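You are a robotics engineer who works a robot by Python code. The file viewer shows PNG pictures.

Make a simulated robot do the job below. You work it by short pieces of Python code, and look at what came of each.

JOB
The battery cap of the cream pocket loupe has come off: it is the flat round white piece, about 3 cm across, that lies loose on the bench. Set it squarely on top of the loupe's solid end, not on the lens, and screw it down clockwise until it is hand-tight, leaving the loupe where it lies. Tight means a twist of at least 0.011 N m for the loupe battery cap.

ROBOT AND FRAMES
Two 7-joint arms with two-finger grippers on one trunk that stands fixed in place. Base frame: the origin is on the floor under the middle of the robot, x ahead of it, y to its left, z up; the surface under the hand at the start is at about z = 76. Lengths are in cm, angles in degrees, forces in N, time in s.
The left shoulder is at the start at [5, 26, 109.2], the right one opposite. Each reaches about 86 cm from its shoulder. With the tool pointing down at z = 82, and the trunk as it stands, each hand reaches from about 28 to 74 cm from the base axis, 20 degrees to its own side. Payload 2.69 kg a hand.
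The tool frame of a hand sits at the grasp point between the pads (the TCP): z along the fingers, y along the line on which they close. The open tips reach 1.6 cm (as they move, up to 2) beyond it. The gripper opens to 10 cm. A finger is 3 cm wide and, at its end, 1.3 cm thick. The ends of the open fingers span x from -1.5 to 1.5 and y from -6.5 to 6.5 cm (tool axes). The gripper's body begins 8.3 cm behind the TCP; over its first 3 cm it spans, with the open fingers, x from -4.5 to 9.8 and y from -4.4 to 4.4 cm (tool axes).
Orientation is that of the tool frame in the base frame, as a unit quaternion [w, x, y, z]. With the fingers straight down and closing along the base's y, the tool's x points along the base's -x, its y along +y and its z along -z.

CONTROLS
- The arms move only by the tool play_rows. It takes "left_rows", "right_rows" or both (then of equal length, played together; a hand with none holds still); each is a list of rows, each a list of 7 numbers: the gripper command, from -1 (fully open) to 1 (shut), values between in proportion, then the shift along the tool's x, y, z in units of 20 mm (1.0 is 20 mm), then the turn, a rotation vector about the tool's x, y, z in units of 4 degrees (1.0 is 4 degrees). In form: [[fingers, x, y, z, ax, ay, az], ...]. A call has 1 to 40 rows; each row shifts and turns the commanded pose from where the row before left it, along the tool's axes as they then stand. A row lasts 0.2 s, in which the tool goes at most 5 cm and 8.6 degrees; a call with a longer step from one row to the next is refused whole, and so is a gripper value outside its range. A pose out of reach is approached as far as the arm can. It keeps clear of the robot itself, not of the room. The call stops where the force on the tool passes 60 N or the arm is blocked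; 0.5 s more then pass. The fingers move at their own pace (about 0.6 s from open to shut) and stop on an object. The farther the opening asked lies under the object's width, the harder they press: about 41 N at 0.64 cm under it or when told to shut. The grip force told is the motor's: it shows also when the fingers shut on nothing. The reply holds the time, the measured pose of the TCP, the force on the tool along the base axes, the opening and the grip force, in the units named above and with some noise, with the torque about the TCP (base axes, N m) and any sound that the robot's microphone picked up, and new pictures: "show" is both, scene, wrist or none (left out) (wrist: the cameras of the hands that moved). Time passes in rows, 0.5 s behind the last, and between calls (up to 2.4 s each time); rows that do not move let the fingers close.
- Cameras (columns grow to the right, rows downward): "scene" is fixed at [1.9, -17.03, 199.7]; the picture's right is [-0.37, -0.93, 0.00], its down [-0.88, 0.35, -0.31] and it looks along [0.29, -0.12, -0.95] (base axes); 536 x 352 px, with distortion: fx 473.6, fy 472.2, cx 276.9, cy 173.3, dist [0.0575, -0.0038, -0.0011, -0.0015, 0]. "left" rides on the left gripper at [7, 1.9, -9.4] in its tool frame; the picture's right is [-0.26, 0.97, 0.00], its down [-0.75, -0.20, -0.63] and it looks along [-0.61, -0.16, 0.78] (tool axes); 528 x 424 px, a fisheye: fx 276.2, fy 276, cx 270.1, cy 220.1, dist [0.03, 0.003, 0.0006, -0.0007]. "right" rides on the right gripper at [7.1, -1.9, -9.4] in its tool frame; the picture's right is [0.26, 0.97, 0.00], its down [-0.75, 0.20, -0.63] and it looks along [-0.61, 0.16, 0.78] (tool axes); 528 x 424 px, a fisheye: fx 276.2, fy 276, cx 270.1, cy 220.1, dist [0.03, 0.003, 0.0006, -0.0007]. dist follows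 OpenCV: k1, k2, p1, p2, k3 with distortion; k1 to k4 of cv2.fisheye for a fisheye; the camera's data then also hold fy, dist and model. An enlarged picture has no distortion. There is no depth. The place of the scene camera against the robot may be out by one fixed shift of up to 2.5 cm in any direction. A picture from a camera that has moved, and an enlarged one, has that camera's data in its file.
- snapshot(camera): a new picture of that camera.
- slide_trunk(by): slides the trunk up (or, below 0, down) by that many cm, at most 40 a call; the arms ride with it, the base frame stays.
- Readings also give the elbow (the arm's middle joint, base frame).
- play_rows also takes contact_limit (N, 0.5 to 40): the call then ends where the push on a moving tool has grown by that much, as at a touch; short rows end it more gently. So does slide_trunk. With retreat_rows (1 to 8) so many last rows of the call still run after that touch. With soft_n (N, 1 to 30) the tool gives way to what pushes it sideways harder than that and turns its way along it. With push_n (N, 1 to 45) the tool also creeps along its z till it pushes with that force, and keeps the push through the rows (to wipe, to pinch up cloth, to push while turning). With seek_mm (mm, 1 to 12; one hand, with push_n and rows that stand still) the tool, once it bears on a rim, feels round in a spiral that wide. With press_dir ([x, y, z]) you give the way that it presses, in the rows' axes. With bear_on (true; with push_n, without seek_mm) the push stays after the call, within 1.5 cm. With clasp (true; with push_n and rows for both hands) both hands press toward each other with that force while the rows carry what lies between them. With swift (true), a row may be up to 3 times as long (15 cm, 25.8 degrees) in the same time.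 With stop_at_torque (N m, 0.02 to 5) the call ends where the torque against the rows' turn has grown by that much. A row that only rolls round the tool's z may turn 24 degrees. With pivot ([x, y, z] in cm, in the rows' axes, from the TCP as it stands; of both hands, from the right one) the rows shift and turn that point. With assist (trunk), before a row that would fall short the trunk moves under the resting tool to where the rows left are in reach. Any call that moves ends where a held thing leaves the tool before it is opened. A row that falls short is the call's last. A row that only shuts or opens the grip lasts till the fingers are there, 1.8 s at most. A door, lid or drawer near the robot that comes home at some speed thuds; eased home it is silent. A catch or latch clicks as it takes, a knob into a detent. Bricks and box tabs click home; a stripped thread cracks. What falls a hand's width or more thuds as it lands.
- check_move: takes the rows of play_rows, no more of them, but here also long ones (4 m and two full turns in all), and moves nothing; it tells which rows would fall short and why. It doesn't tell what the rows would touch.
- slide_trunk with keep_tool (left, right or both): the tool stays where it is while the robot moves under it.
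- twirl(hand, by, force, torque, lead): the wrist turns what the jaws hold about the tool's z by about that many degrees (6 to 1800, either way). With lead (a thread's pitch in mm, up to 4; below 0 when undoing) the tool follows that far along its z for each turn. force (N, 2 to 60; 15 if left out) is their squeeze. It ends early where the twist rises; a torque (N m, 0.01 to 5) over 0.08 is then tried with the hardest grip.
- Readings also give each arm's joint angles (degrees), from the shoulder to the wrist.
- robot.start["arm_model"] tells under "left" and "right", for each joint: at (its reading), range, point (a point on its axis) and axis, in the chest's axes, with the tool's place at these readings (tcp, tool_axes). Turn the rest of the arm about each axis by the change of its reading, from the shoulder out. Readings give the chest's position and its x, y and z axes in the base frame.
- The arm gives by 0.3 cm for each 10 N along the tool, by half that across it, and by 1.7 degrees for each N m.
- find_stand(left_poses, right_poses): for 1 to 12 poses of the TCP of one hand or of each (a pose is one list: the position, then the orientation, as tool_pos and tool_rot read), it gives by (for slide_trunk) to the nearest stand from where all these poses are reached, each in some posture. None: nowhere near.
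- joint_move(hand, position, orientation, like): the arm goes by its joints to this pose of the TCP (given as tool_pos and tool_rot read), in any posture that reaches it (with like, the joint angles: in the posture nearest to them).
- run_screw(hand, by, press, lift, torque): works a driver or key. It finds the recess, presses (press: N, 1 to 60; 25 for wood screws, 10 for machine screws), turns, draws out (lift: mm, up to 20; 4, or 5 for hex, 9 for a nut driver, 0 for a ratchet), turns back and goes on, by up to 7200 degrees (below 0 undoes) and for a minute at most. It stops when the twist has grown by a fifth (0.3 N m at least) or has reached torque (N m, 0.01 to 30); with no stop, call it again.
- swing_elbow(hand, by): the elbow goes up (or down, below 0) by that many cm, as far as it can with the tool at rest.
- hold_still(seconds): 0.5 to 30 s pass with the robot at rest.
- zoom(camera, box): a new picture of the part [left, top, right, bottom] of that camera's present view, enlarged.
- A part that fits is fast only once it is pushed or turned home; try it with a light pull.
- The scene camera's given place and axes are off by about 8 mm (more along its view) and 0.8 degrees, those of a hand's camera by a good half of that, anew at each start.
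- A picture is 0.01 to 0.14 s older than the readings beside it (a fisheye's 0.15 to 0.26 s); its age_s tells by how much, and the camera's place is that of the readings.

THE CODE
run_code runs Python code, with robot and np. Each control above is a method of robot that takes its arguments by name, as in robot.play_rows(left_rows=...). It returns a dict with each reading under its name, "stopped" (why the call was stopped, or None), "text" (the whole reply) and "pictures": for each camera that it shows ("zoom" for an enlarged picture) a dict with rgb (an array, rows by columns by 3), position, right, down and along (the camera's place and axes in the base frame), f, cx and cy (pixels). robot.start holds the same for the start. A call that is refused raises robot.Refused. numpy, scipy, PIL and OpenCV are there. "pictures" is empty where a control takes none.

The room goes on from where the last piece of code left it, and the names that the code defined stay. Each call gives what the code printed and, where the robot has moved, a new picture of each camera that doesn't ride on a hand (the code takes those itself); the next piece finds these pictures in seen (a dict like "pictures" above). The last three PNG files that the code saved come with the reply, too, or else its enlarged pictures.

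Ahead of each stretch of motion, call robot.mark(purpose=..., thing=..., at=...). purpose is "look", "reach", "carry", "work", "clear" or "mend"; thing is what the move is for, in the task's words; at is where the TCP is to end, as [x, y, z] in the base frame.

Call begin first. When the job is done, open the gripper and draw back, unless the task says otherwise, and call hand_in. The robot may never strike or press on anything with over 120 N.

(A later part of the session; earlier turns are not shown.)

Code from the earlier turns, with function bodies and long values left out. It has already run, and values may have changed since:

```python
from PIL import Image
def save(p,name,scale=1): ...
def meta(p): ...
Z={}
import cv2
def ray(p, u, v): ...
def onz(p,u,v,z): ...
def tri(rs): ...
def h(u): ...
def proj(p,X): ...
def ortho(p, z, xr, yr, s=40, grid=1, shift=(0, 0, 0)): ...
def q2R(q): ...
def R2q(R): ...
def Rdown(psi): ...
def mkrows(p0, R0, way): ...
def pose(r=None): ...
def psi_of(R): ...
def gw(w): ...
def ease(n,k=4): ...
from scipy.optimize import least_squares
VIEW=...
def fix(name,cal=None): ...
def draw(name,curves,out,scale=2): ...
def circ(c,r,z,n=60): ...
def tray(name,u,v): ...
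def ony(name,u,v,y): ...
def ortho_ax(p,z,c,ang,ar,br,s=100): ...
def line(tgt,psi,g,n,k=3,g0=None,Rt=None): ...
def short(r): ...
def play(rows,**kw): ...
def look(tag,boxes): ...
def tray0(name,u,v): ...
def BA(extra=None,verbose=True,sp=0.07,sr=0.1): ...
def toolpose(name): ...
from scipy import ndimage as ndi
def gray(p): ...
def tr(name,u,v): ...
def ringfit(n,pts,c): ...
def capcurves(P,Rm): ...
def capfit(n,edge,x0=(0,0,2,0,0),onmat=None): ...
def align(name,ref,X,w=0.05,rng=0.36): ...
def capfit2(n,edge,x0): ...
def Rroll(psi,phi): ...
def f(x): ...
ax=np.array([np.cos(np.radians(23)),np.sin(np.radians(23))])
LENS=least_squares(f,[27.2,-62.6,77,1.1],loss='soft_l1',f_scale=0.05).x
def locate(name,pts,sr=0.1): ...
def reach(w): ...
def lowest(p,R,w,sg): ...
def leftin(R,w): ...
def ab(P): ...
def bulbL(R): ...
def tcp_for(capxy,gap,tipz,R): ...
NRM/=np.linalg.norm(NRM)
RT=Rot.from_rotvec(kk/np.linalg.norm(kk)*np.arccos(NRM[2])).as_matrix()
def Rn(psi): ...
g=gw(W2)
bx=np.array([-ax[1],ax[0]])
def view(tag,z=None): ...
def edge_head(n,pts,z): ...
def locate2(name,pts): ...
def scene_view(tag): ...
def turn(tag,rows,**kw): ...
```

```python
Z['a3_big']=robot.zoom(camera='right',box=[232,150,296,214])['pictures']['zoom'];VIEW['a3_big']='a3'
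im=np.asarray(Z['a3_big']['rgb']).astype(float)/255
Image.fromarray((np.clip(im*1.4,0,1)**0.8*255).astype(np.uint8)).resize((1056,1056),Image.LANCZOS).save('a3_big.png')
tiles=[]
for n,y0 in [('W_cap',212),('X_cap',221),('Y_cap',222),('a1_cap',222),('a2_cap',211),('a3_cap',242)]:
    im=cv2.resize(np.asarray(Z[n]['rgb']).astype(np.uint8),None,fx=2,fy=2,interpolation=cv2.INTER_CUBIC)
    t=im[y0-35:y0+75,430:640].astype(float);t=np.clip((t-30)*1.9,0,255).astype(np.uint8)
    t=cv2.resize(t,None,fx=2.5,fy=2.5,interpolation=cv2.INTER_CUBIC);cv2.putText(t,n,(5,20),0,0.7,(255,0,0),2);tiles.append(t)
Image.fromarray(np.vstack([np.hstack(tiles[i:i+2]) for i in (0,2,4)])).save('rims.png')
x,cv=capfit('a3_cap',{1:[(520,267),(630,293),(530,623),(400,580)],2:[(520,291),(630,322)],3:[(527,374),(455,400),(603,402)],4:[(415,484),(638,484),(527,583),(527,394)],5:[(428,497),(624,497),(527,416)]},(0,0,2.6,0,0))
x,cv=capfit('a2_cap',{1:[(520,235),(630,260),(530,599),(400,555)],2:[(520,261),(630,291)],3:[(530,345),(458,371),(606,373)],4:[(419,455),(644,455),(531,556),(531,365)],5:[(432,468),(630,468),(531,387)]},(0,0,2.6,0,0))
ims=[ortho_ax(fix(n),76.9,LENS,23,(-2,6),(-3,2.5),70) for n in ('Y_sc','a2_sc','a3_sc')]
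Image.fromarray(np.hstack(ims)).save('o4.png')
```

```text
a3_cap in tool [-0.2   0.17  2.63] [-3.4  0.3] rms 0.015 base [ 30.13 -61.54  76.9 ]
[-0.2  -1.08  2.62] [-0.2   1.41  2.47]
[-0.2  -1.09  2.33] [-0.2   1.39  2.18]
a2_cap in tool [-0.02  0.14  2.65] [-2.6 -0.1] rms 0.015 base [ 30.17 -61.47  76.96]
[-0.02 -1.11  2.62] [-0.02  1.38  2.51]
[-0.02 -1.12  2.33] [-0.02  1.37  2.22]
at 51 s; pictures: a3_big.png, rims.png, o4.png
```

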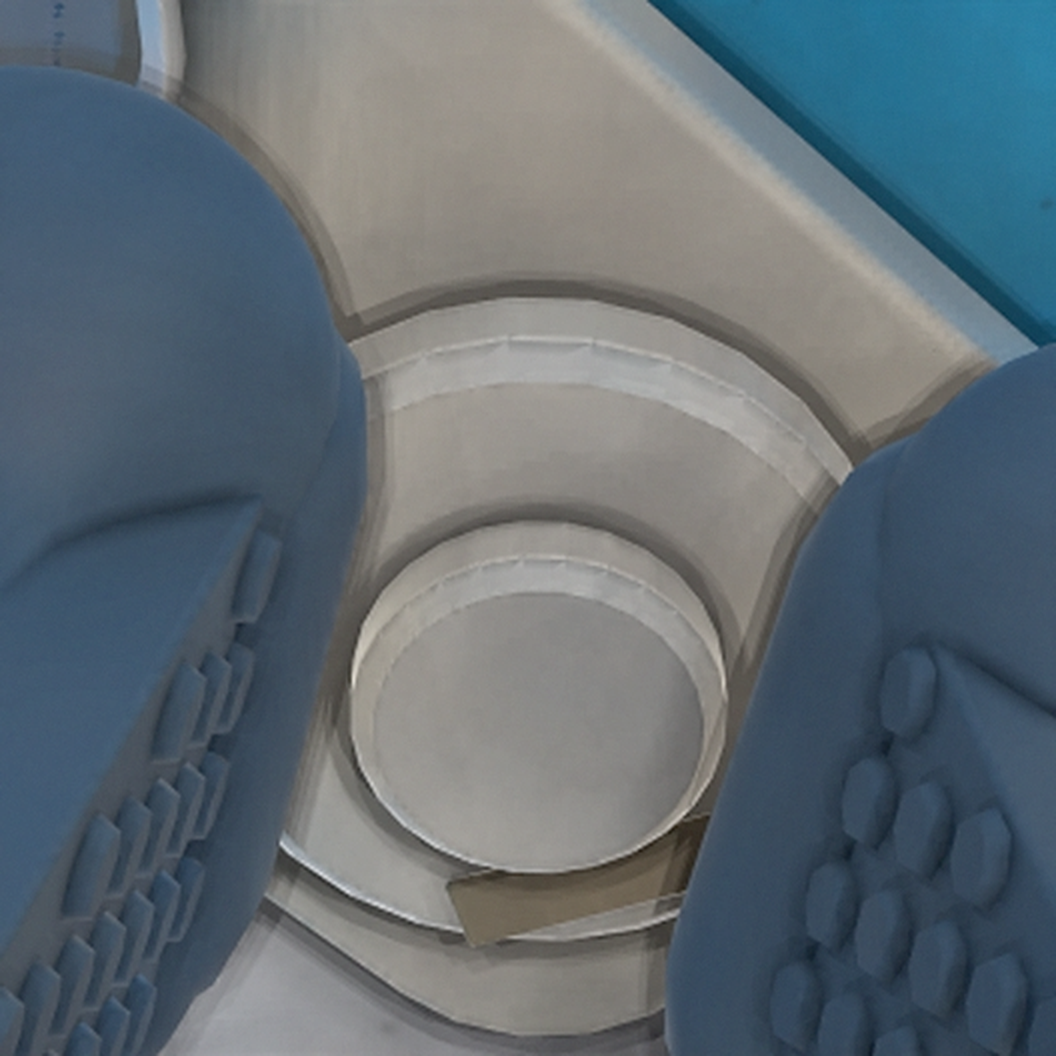

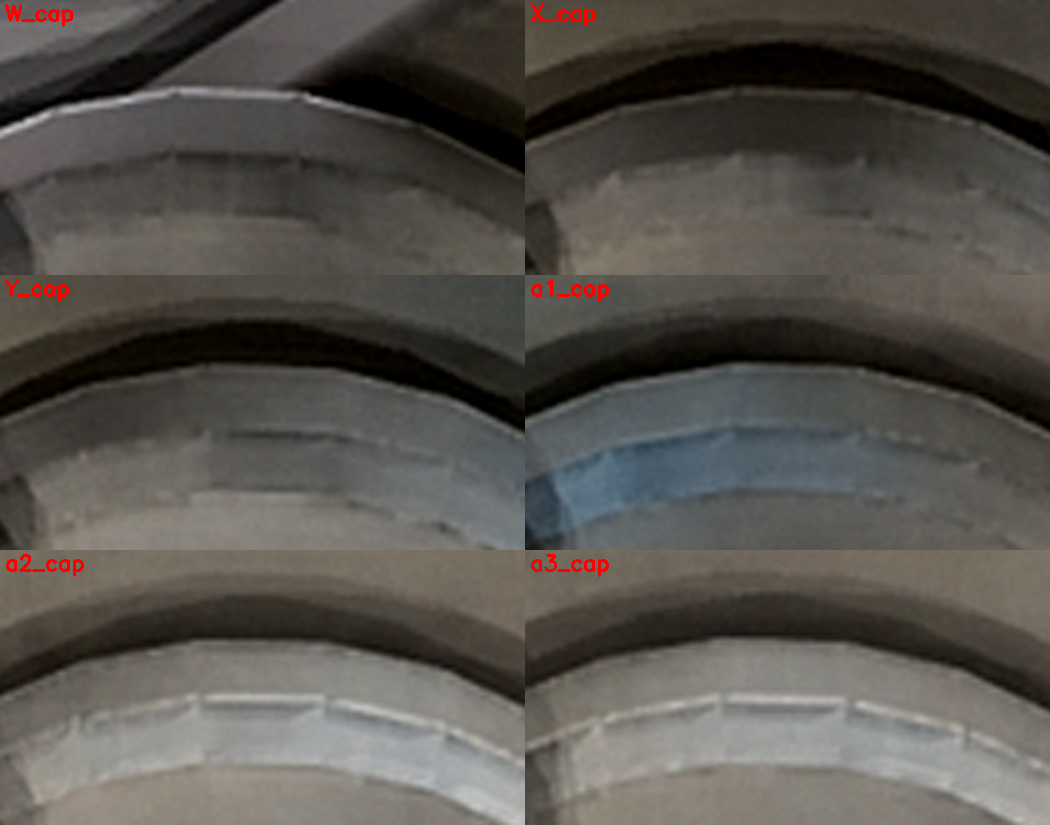

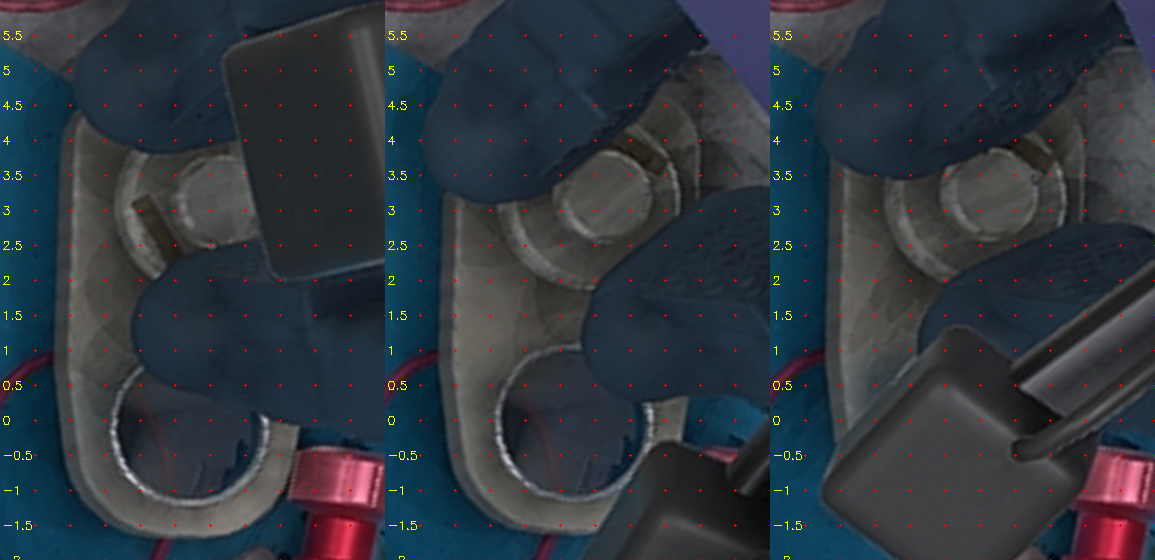

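```python
r=play([[g,0,0,-0.14,0,0,0],[g,-0.06,0.06,-0.03,0,0,0],[g,0,0,0,0,0,0]])
look('a4',{'cap':[205,140,325,260],'wide':[170,80,370,280]})
Image.fromarray(np.hstack([scene_view('a4'),view('a4')])).save('o4.png')
```

```text
{'stopped': None, 'clock': 51.3, 'right_tool_pos': [30.23, -61.68, 79.67], 'right_tool_rot': [-0.031, 0.387, 0.922, -0.007], 'right_force': [0.1, -0.6, 0.0], 'right_ft_torque': [-0.02, 0.03, -0.03], 'right_gripper_width': 1.42, 'right_finger_force': 0.0, 'right_joint angles': [85.6, 100.5, -101.6, 98.1, 89.0, -77.7, 43.2], 'right_elbow': [1.17, -59.07, 108.97], "right joints allow a turn about the tool's z of": [120.0, -210.0]}
["right joints allow a turn about the tool's z of: [120.0, -210.0]"]
at 51 s; pictures: scene, a4_cap.png, a4_wide.png, o4.png
```

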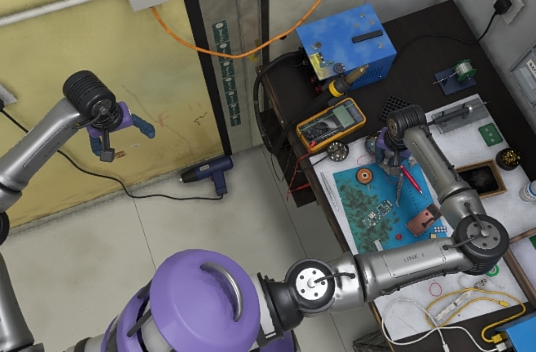

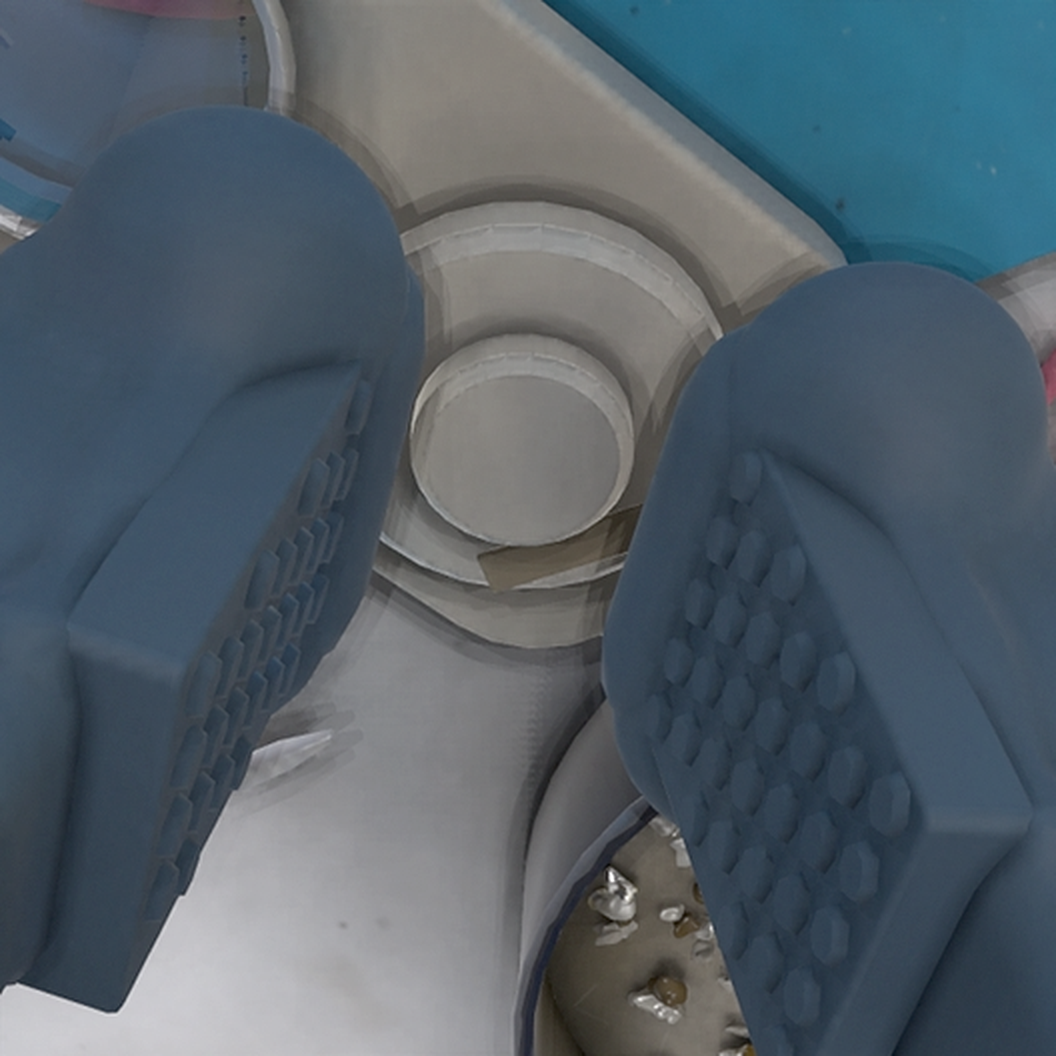

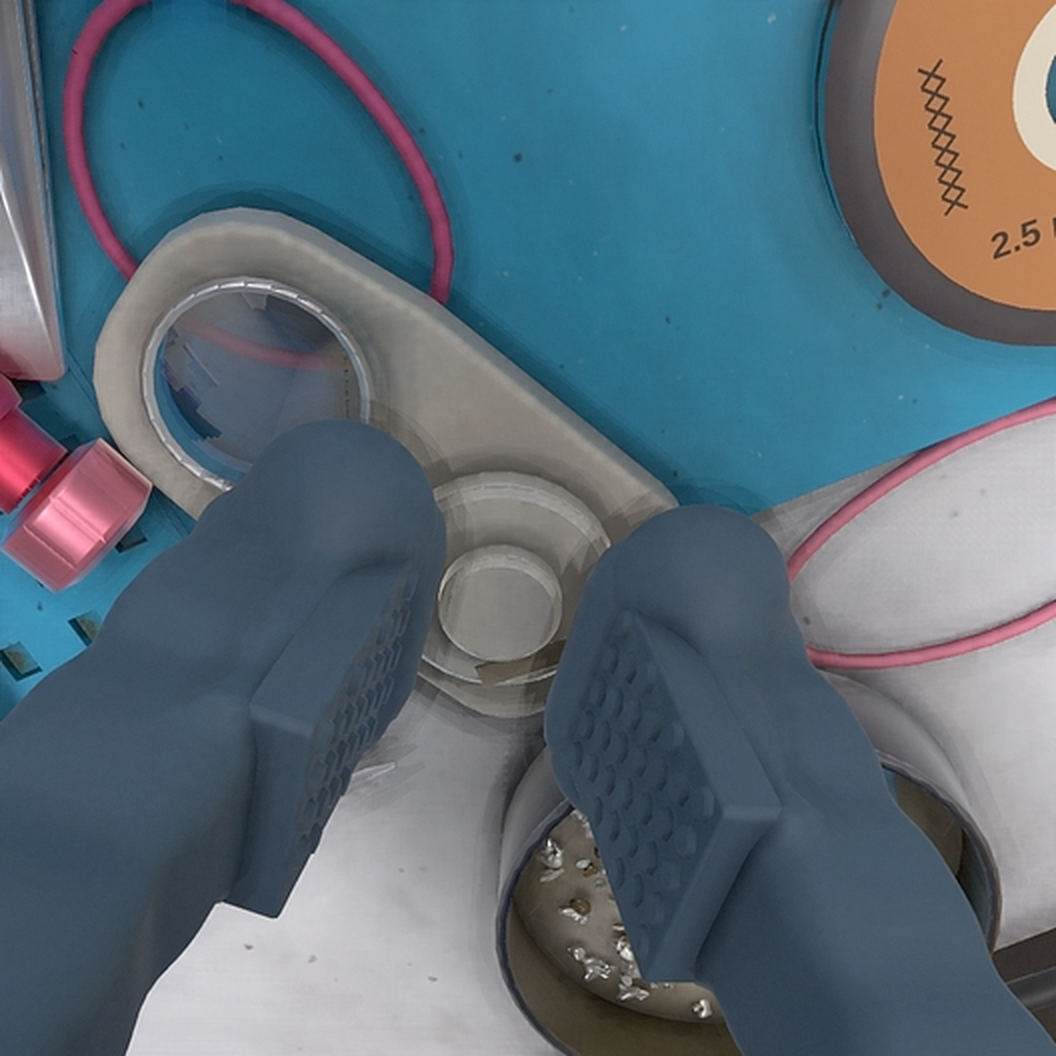

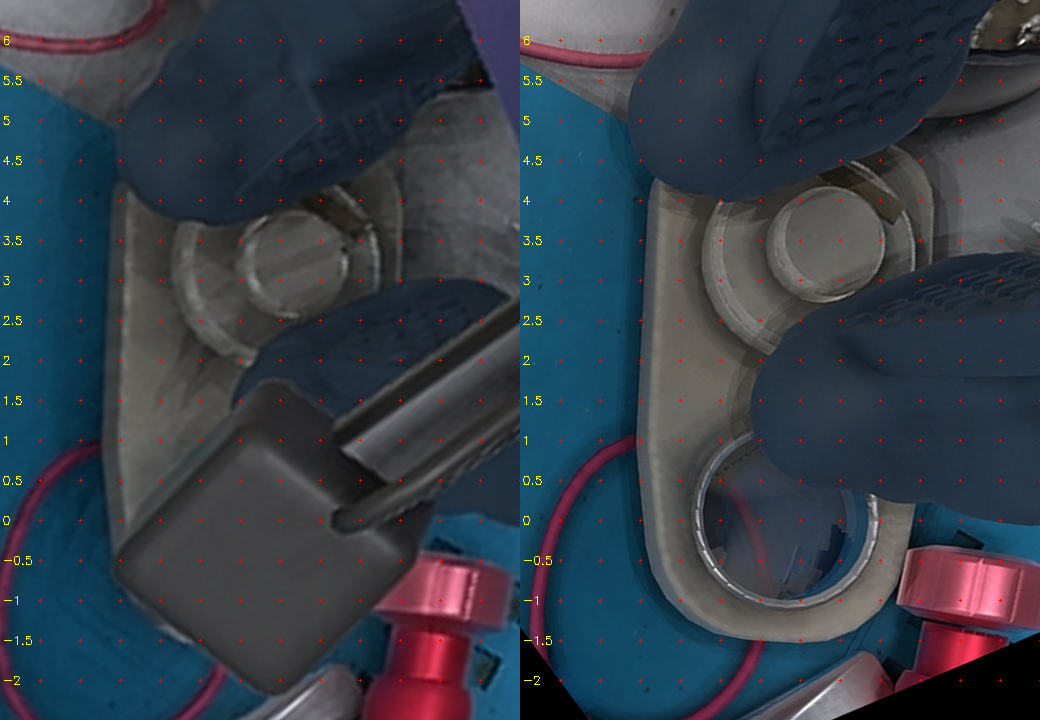

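```python
turn('a5',[0,0,0,1,1.5,1.5,1,0,0],push_n=5.0,bear_on=True)
```

```text
{'stopped': None, 'clock': 53.3, 'right_tool_pos': [30.38, -61.9, 79.44], 'right_tool_rot': [-0.026, 0.543, 0.839, -0.012], 'right_force': [0.4, -2.3, 6.1], 'right_mean force': [0.14, -2.32, 5.48], 'right_still pressing with': 5, 'right_ft_torque': [-0.01, 0.08, -0.01], 'right_gripper_width': 1.42, 'right_finger_force': 0.1, 'right_joint angles': [84.1, 100.4, -100.7, 98.0, 89.1, -76.7, 63.4], 'right_elbow': [0.97, -58.68, 109.0], "right joints allow a turn about the tool's z of": [100.0, -230.0]}
["right joints allow a turn about the tool's z of: [100.0, -230.0]"]
psi 65.8
at 53 s; pictures: scene, a5_cap.png, a5_wide.png, o4.png
```

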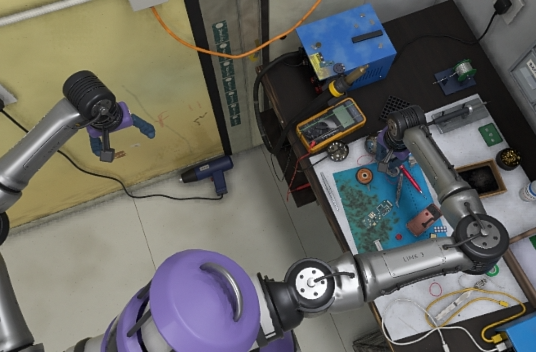

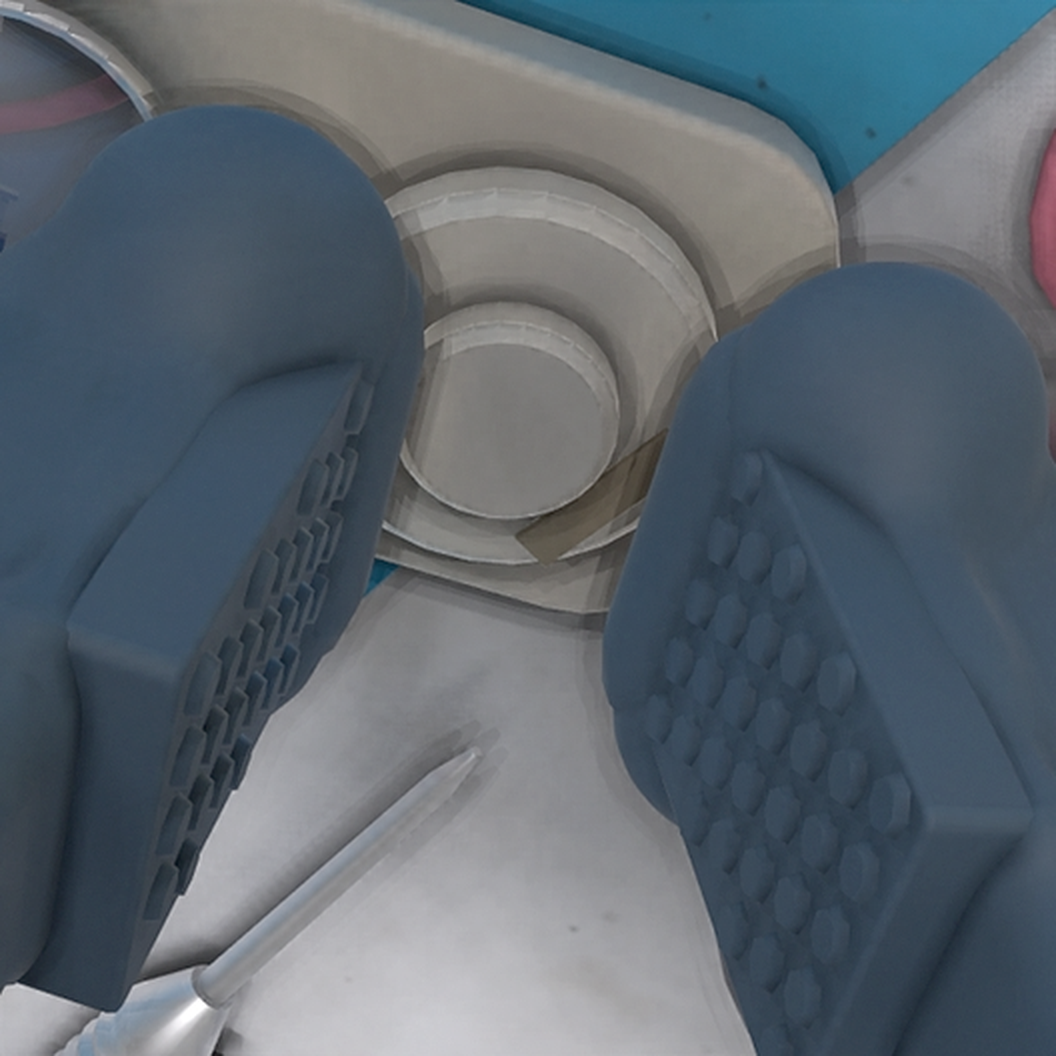

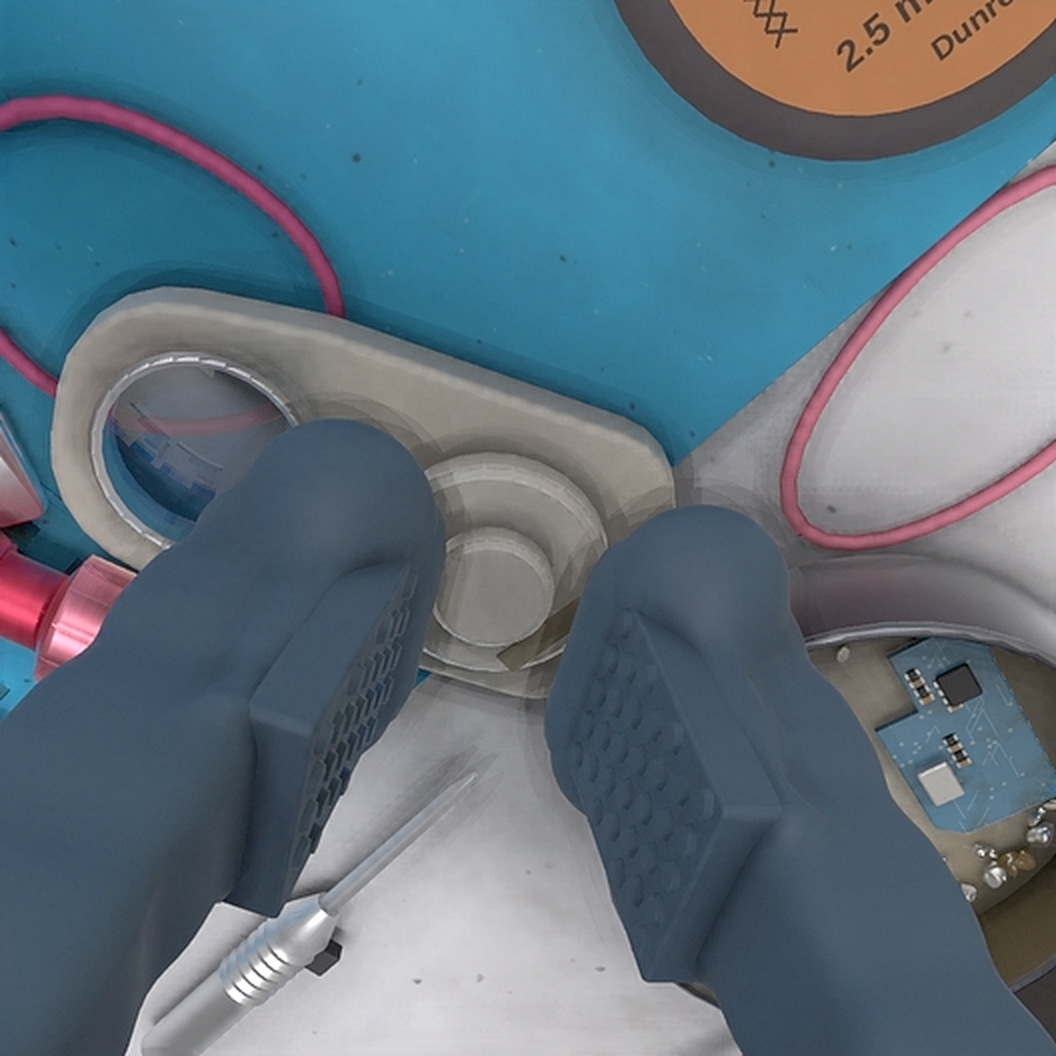

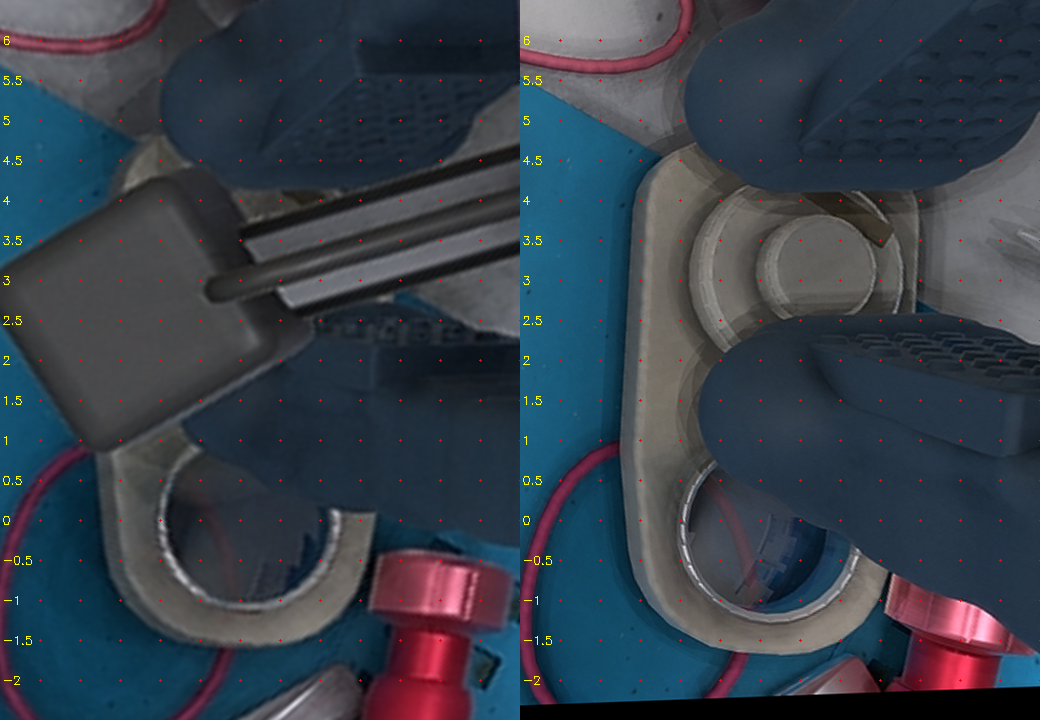

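```python
def gimg(n,sig=0.8): return ndi.gaussian_filter(np.asarray(Z[n]['rgb']).astype(float).mean(-1),sig)
def sample(n,I,P):
    uv=proj(fix(n),P);return ndi.map_coordinates(I,uv[:,::-1].T,order=1,mode='nearest')
def P3(a,b,z): 
    xy=LENS[:2]+np.outer(a,ax)+np.outer(b,bx);return np.c_[xy,np.broadcast_to(z,len(xy))]
def track(ref,names,a,b,z):
    Ir=sample(ref,gimg(ref),P3(a,b,z));Ir=(Ir-Ir.mean())/Ir.std();out={}
    for n in names:
        I=gimg(n);best=[]
        for da in np.arange(-.25,.251,.01):
            for db in np.arange(-.25,.251,.01):
                s=sample(n,I,P3(a+da,b+db,z));best.append((np.mean(Ir*(s-s.mean())/s.std()),da,db))
        out[n]=np.round(max(best),2).tolist()
    return out
def arc(c,r0,r1,t0,t1):
    r,t=np.meshgrid(np.arange(r0,r1,.03),np.radians(np.arange(t0,t1,3)));return c[0]+(r*np.cos(t)).ravel(),c[1]+(r*np.sin(t)).ravel()
ns=['Y_sc','a2_sc','a3_sc','a4_sc']
a_,b_=arc((3.13,-0.4),1.08,1.42,65,135);print('cap rim',track('a2_sc',ns,a_,b_,76.9))
a_,b_=arc((3.21,-0.6),0.4,0.72,30,190);print('boss',track('a2_sc',ns,a_,b_,76.9))
a_,b_=arc((-0.07,-0.22),0.9,1.35,70,185);print('ring',track('a2_sc',['Y_sc','a1_sc','a2_sc','a5_sc'],a_,b_,76.9))
aa,bb=np.meshgrid(np.arange(1.3,3,.05),np.arange(1.25,1.9,.02));print('edge',track('a2_sc',ns,aa.ravel(),bb.ravel(),76.9))
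Image.fromarray(np.hstack([ortho_ax(fix(n),76.9,LENS,23,(0.5,5.2),(-2.3,2),80) for n in ns])).save('o4.png')
```

```text
cap rim {'Y_sc': [0.94, 0.25, 0.08], 'a2_sc': [1.0, 0.0, 0.0], 'a3_sc': [0.96, 0.25, 0.07], 'a4_sc': [0.89, 0.25, 0.07]}
boss {'Y_sc': [0.9, 0.1, 0.04], 'a2_sc': [1.0, 0.0, 0.0], 'a3_sc': [0.9, 0.13, 0.03], 'a4_sc': [0.89, 0.16, 0.05]}
ring {'Y_sc': [0.96, -0.07, -0.01], 'a1_sc': [0.97, -0.04, 0.0], 'a2_sc': [1.0, 0.0, 0.0], 'a5_sc': [0.97, 0.03, 0.09]}
edge {'Y_sc': [0.96, -0.02, -0.01], 'a2_sc': [1.0, 0.0, 0.0], 'a3_sc': [0.98, 0.25, -0.03], 'a4_sc': [0.97, -0.05, -0.03]}
at 53 s; pictures: o4.png
```

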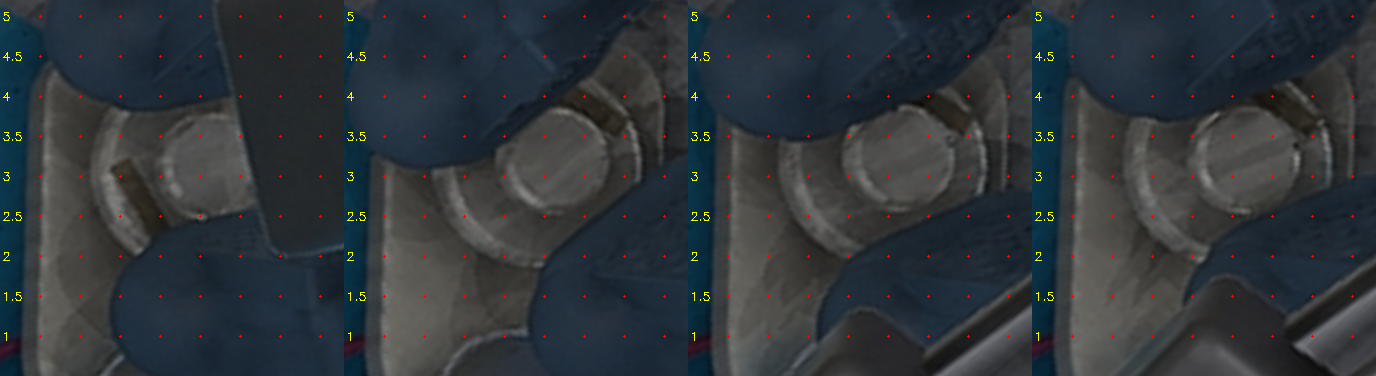

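```python
def ringscore(n,c,rads,z,t0,t1):
    rgb=np.asarray(Z[n]['rgb']).astype(float);I=gimg(n,0.7)
    good=ndi.binary_erosion((rgb[...,2]-rgb[...,0])<6,iterations=2).astype(float)
    t=np.radians(np.arange(t0,t1,2));best=[]
    for da in np.arange(-.25,.251,.01):
        for db in np.arange(-.25,.251,.01):
            sc=0
            for r_,dr in rads:
                v=[sample(n,I,P3(c[0]+da+rr*np.cos(t),c[1]+db+rr*np.sin(t),z)) for rr in (r_-dr,r_,r_+dr)]
                m=sample(n,good,P3(c[0]+da+r_*np.cos(t),c[1]+db+r_*np.sin(t),z))
                sc+=np.sum(m*np.clip(v[1]-np.maximum(v[0],v[2]),-6,12))
            best.append((sc,c[0]+da,c[1]+db))
    return np.round(max(best),2).tolist()
for n in ns: print(n,'boss',ringscore(n,(3.2,-0.6),[(0.6,0.1)],76.9,0,360))
for n in ['Y_sc','a1_sc','a2_sc','a5_sc']: print(n,'ring',ringscore(n,(-0.05,-0.2),[(1.1,0.08)],76.9,40,290))
# hand camera: lens centre relative to the cap, in the cap's plane
def rel(tag,edge,ringpts):
    x,cv=capfit(tag+'_cap',edge,(0,0,2.6,0,0));p,R=toolpose(tag+'_cap')
    boss=cv[4].mean(0);n_=NRM;base=boss-0.78*n_
    Q=[]
    for u,v in ringpts:
        o,d=ray(fix(tag+'_wide'),h(u),h(v));Q.append(o+d*((base+0.08*n_-o)@n_)/(d@n_))
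    Q=np.array(Q)[:,:2]
    s_=least_squares(lambda x:np.hypot(Q[:,0]-x[0],Q[:,1]-x[1])-x[2],[27,-62.5,1.1]);L=s_.x[:2]
    print('   ==',tag,'ring r',s_.x[2].round(3),'dist',np.linalg.norm(base[:2]-L).round(3),'heading',np.degrees(np.arctan2(*(base[:2]-L)[::-1])).round(1))
rel('a1',{1:[(525,248),(630,274),(530,606),(400,565)],2:[(525,273),(630,304)],3:[(530,355),(460,380),(608,384)],4:[(418,466),(643,466),(531,566),(531,378)],5:[(432,480),(628,480),(531,399)]},[(627,400),(660,318),(745,285),(825,315),(851,385),(820,462),(735,498),(660,470)])
rel('a2',{1:[(520,235),(630,260),(530,599),(400,555)],2:[(520,261),(630,291)],3:[(530,345),(458,371),(606,373)],4:[(419,455),(644,455),(531,556),(531,365)],5:[(432,468),(630,468),(531,387)]},[(203,325),(235,255),(315,227),(395,265),(430,345),(408,415),(235,410)])
rel('a5',{1:[(505,190),(620,215),(510,564),(400,533)],2:[(505,216),(620,248)],3:[(510,301),(440,323),(585,330)],4:[(620,415),(505,520),(510,321),(410,470)],5:[(606,425),(510,342)]},[(95,440),(120,380),(185,357),(255,378),(295,415),(115,500),(160,545)])
```

```text
Y_sc boss [187.02, 3.07, -0.72]
a2_sc boss [226.33, 3.25, -0.58]
a3_sc boss [86.66, 3.29, -0.69]
a4_sc boss [-31.65, 3.3, -0.7]
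Y_sc ring [136.34, -0.11, -0.18]
a1_sc ring [11.78, -0.09, -0.22]
a2_sc ring [115.64, 0.05, -0.23]
a5_sc ring [103.66, 0.02, -0.06]
a1_cap in tool [-0.09  0.14  2.66] [-1.6  0.5] rms 0.013 base [ 30.14 -61.41  76.92]
[-0.09 -1.11  2.6 ] [-0.09  1.38  2.53]
[-0.09 -1.11  2.31] [-0.09  1.38  2.24]
   == a1 ring r 1.111 dist 3.201 heading 20.0
a2_cap in tool [-0.02  0.14  2.65] [-2.6 -0.1] rms 0.015 base [ 30.17 -61.47  76.96]
[-0.02 -1.11  2.62] [-0.02  1.38  2.51]
[-0.02 -1.12  2.33] [-0.02  1.37  2.22]
   == a2 ring r 1.092 dist 3.182 heading 19.3
a5_cap in tool [ 0.27 -0.06  2.56] [-2.9 -0.2] rms 0.014 base [ 30.19 -61.6   76.99]
[ 0.27 -1.31  2.53] [0.27 1.17 2.41]
[ 0.27 -1.33  2.24] [0.27 1.16 2.12]
   == a5 ring r 1.104 dist 3.1 heading 17.9
at 53 s; pictures: none, as the robot has not moved
```

```python
robot.mark(purpose='work',thing='loupe battery cap',at=[29.9,-61.9,79.5])
r=play([[g,0,0,0,0,0,0],[g,0,-0.06,0,0,0,0],[g,0,-0.1,0,0,0,0],[g,0,-0.09,0,0,0,0],[g,0,0,0,0,0,0],[g,0,0,0,0,0,0]],push_n=2.0)
look('a6',{'cap':[205,140,325,260],'wide':[170,80,370,280]})
Image.fromarray(np.hstack([ortho_ax(fix('a5_sc'),76.9,LENS,23,(-2.5,6.5),(-3.5,3),80),scene_view('a6')])).save('o4.png')
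```

```text
{'stopped': None, 'clock': 54.7, 'right_tool_pos': [29.9, -61.88, 79.46], 'right_tool_rot': [-0.026, 0.543, 0.839, -0.009], 'right_force': [1.9, 1.3, 2.0], 'right_mean force': [1.08, 1.12, 2.64], 'right_ft_torque': [0.03, -0.08, 0.01], 'right_gripper_width': 1.42, 'right_finger_force': 0.8, 'right_joint angles': [84.0, 101.2, -100.6, 98.4, 89.4, -76.7, 62.9], 'right_elbow': [0.66, -58.7, 109.28], "right joints allow a turn about the tool's z of": [100.0, -230.0]}
["right joints allow a turn about the tool's z of: [100.0, -230.0]"]
at 55 s; pictures: scene, a6_cap.png, a6_wide.png, o4.png
```

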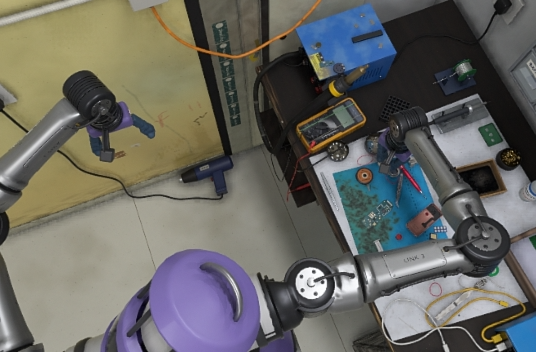

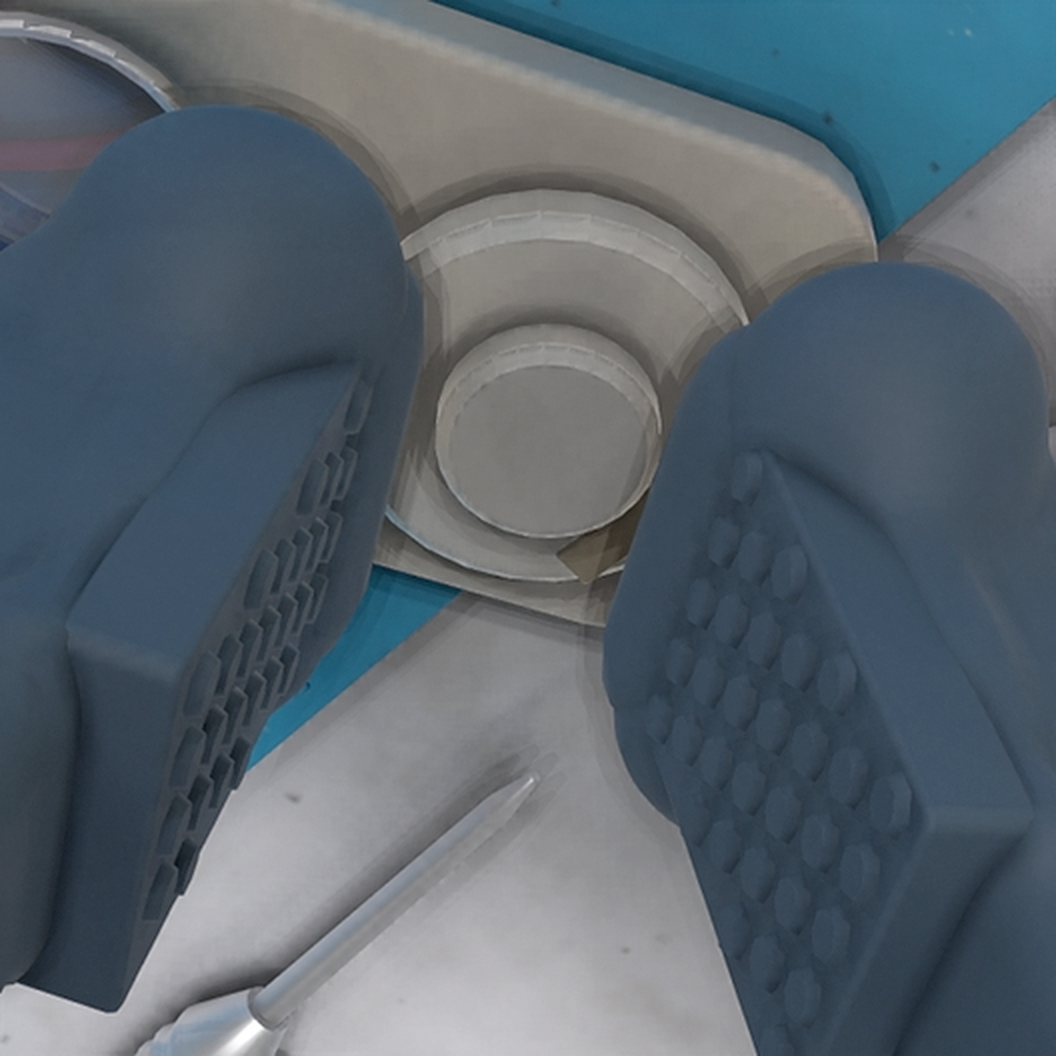

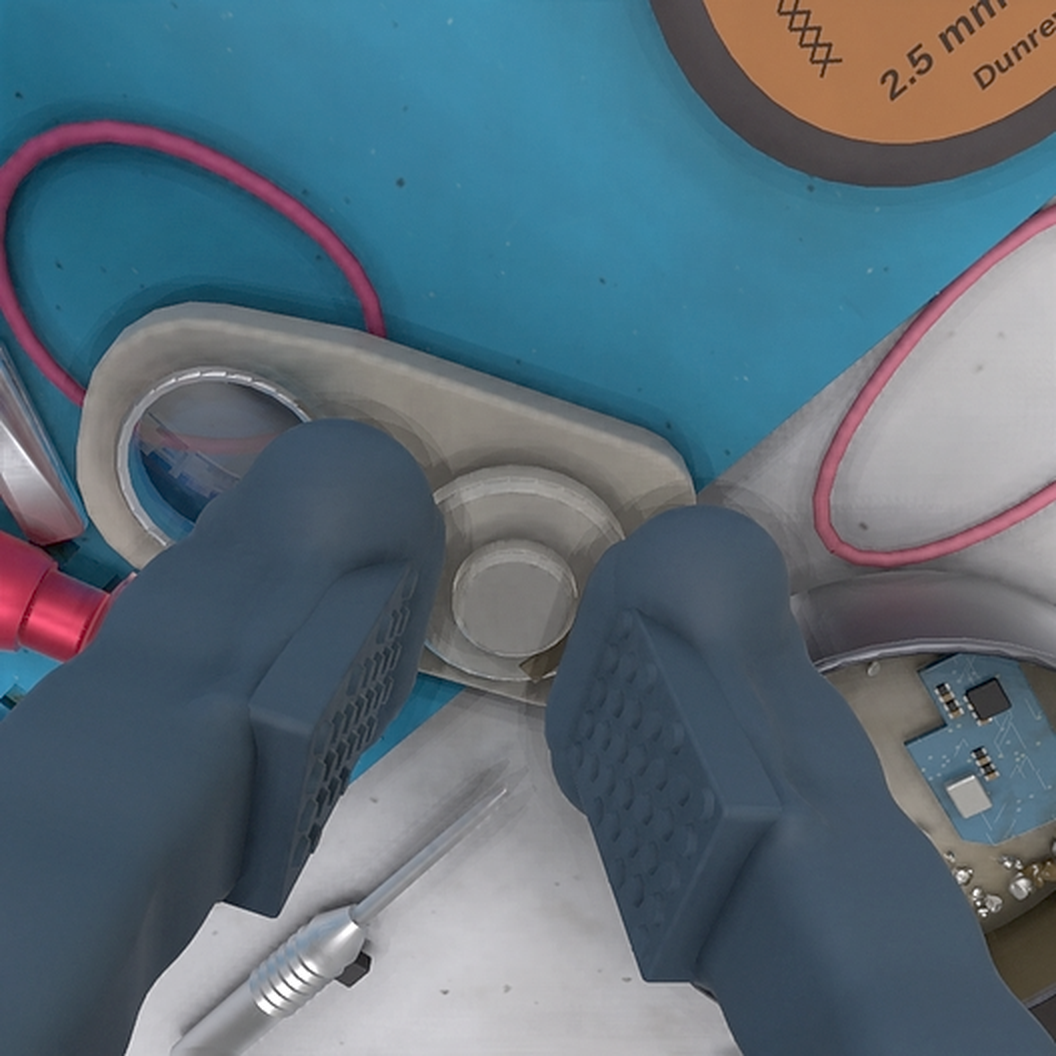

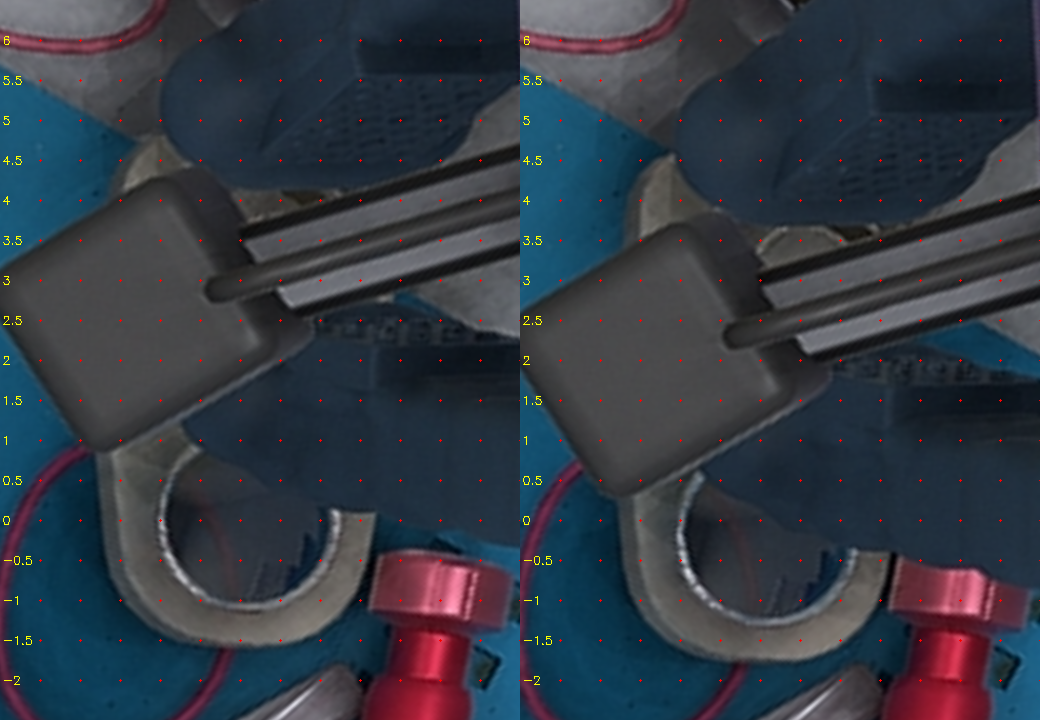

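```python
robot.mark(purpose='work',thing='loupe battery cap',at=[30.05,-61.85,79.5])
g=gw(1.05)
r=play([[gw(1.42),0,0.06,0,0,0,0],[g,0,0.03,0,0,0,0],[g,0,0,0,0,0,0],[g,0,0,0,0,0,0]],push_n=6.0,bear_on=True)
look('a7',{'cap':[205,140,325,260],'wide':[170,80,370,280]});v7=scene_view('a7')
```

```text
{'stopped': None, 'clock': 55.8, 'right_tool_pos': [29.92, -61.87, 79.44], 'right_tool_rot': [-0.025, 0.544, 0.839, -0.009], 'right_force': [0.9, 0.3, 4.6], 'right_mean force': [0.74, -0.08, 6.05], 'right_still pressing with': 6, 'right_ft_torque': [0.03, -0.02, -0.05], 'right_gripper_width': 1.05, 'right_finger_force': 1.3, 'right_joint angles': [83.9, 101.1, -100.6, 98.3, 89.4, -76.5, 63.0], 'right_elbow': [0.56, -59.05, 109.07], "right joints allow a turn about the tool's z of": [100.0, -230.0]}
["right joints allow a turn about the tool's z of: [100.0, -230.0]"]
at 56 s; pictures: scene, a7_cap.png, a7_wide.png
```

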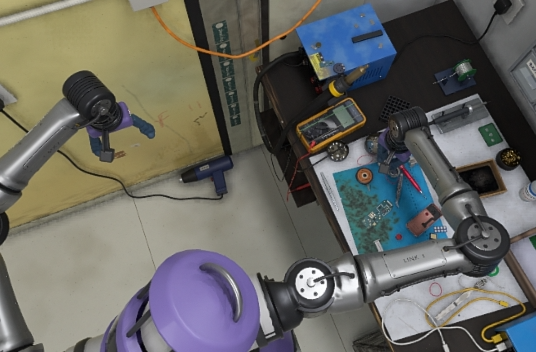

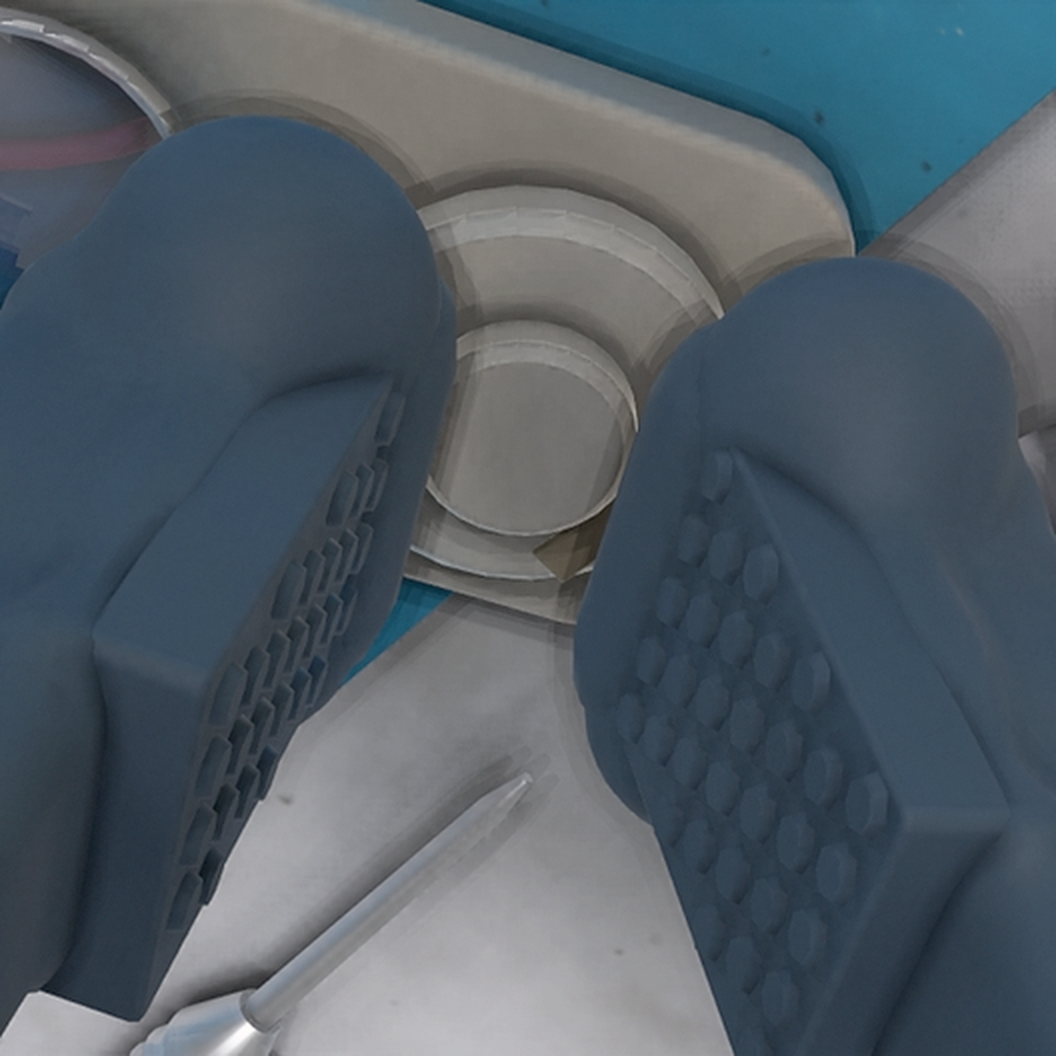

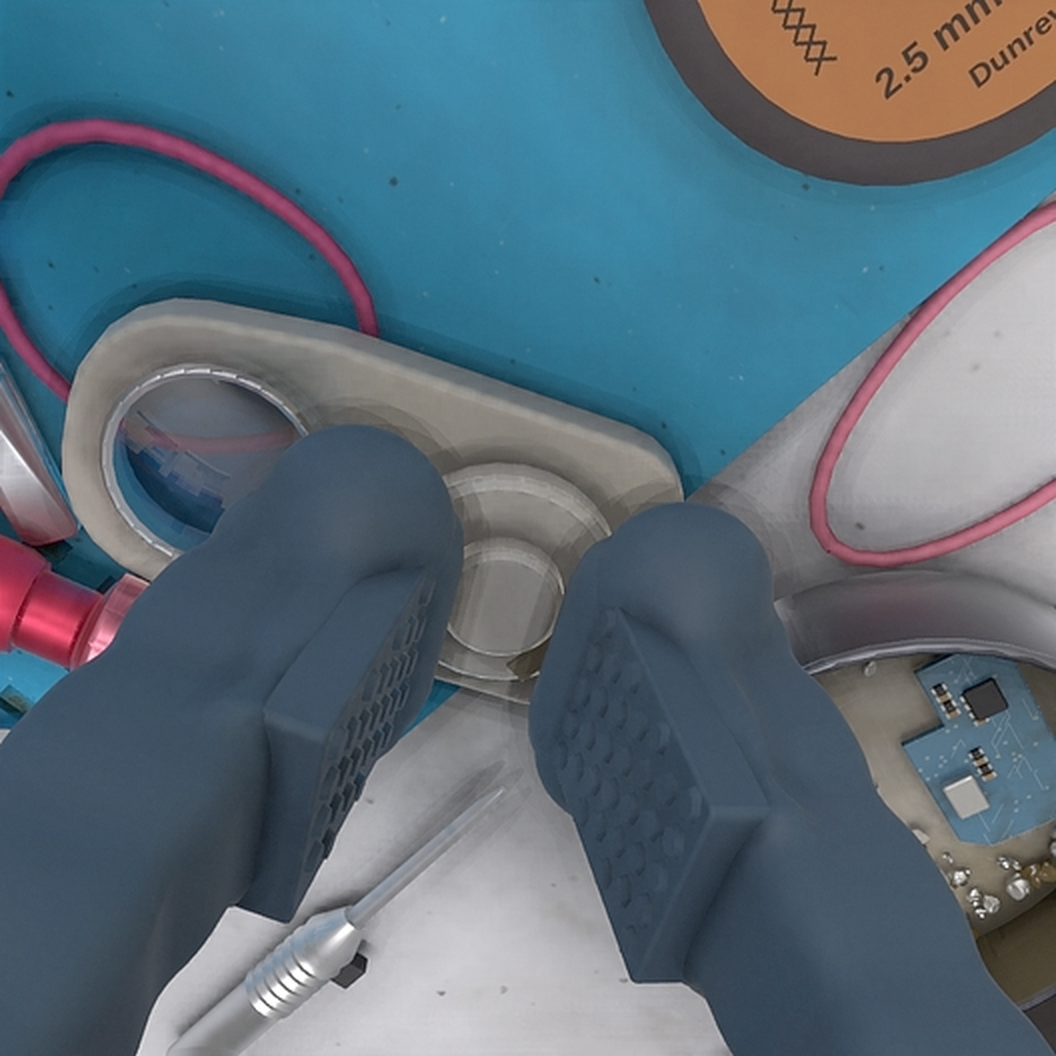

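```python
turn('a8',[0.5,0.75,0.75,0.5,0,0],push_n=6.0,bear_on=True)
Image.fromarray(np.hstack([v7,ortho_ax(fix('a8_sc'),76.9,LENS,23,(-2.5,6.5),(-3.5,3),80)])).save('o4.png')
```

```text
{'stopped': None, 'clock': 57.2, 'right_tool_pos': [29.92, -61.91, 79.48], 'right_tool_rot': [-0.025, 0.614, 0.789, -0.013], 'right_force': [0.8, -0.4, 6.9], 'right_mean force': [-0.02, -0.19, 6.07], 'right_still pressing with': 6, 'right_ft_torque': [0.01, 0.06, 0.05], 'right_gripper_width': 1.03, 'right_finger_force': 0.2, 'right_joint angles': [83.3, 101.1, -100.1, 98.3, 89.3, -76.5, 73.0], 'right_elbow': [0.56, -59.05, 109.07], "right joints allow a turn about the tool's z of": [90.0, -240.0]}
["right joints allow a turn about the tool's z of: [90.0, -240.0]"]
psi 75.8
at 57 s; pictures: scene, a8_cap.png, a8_wide.png, o4.png
```

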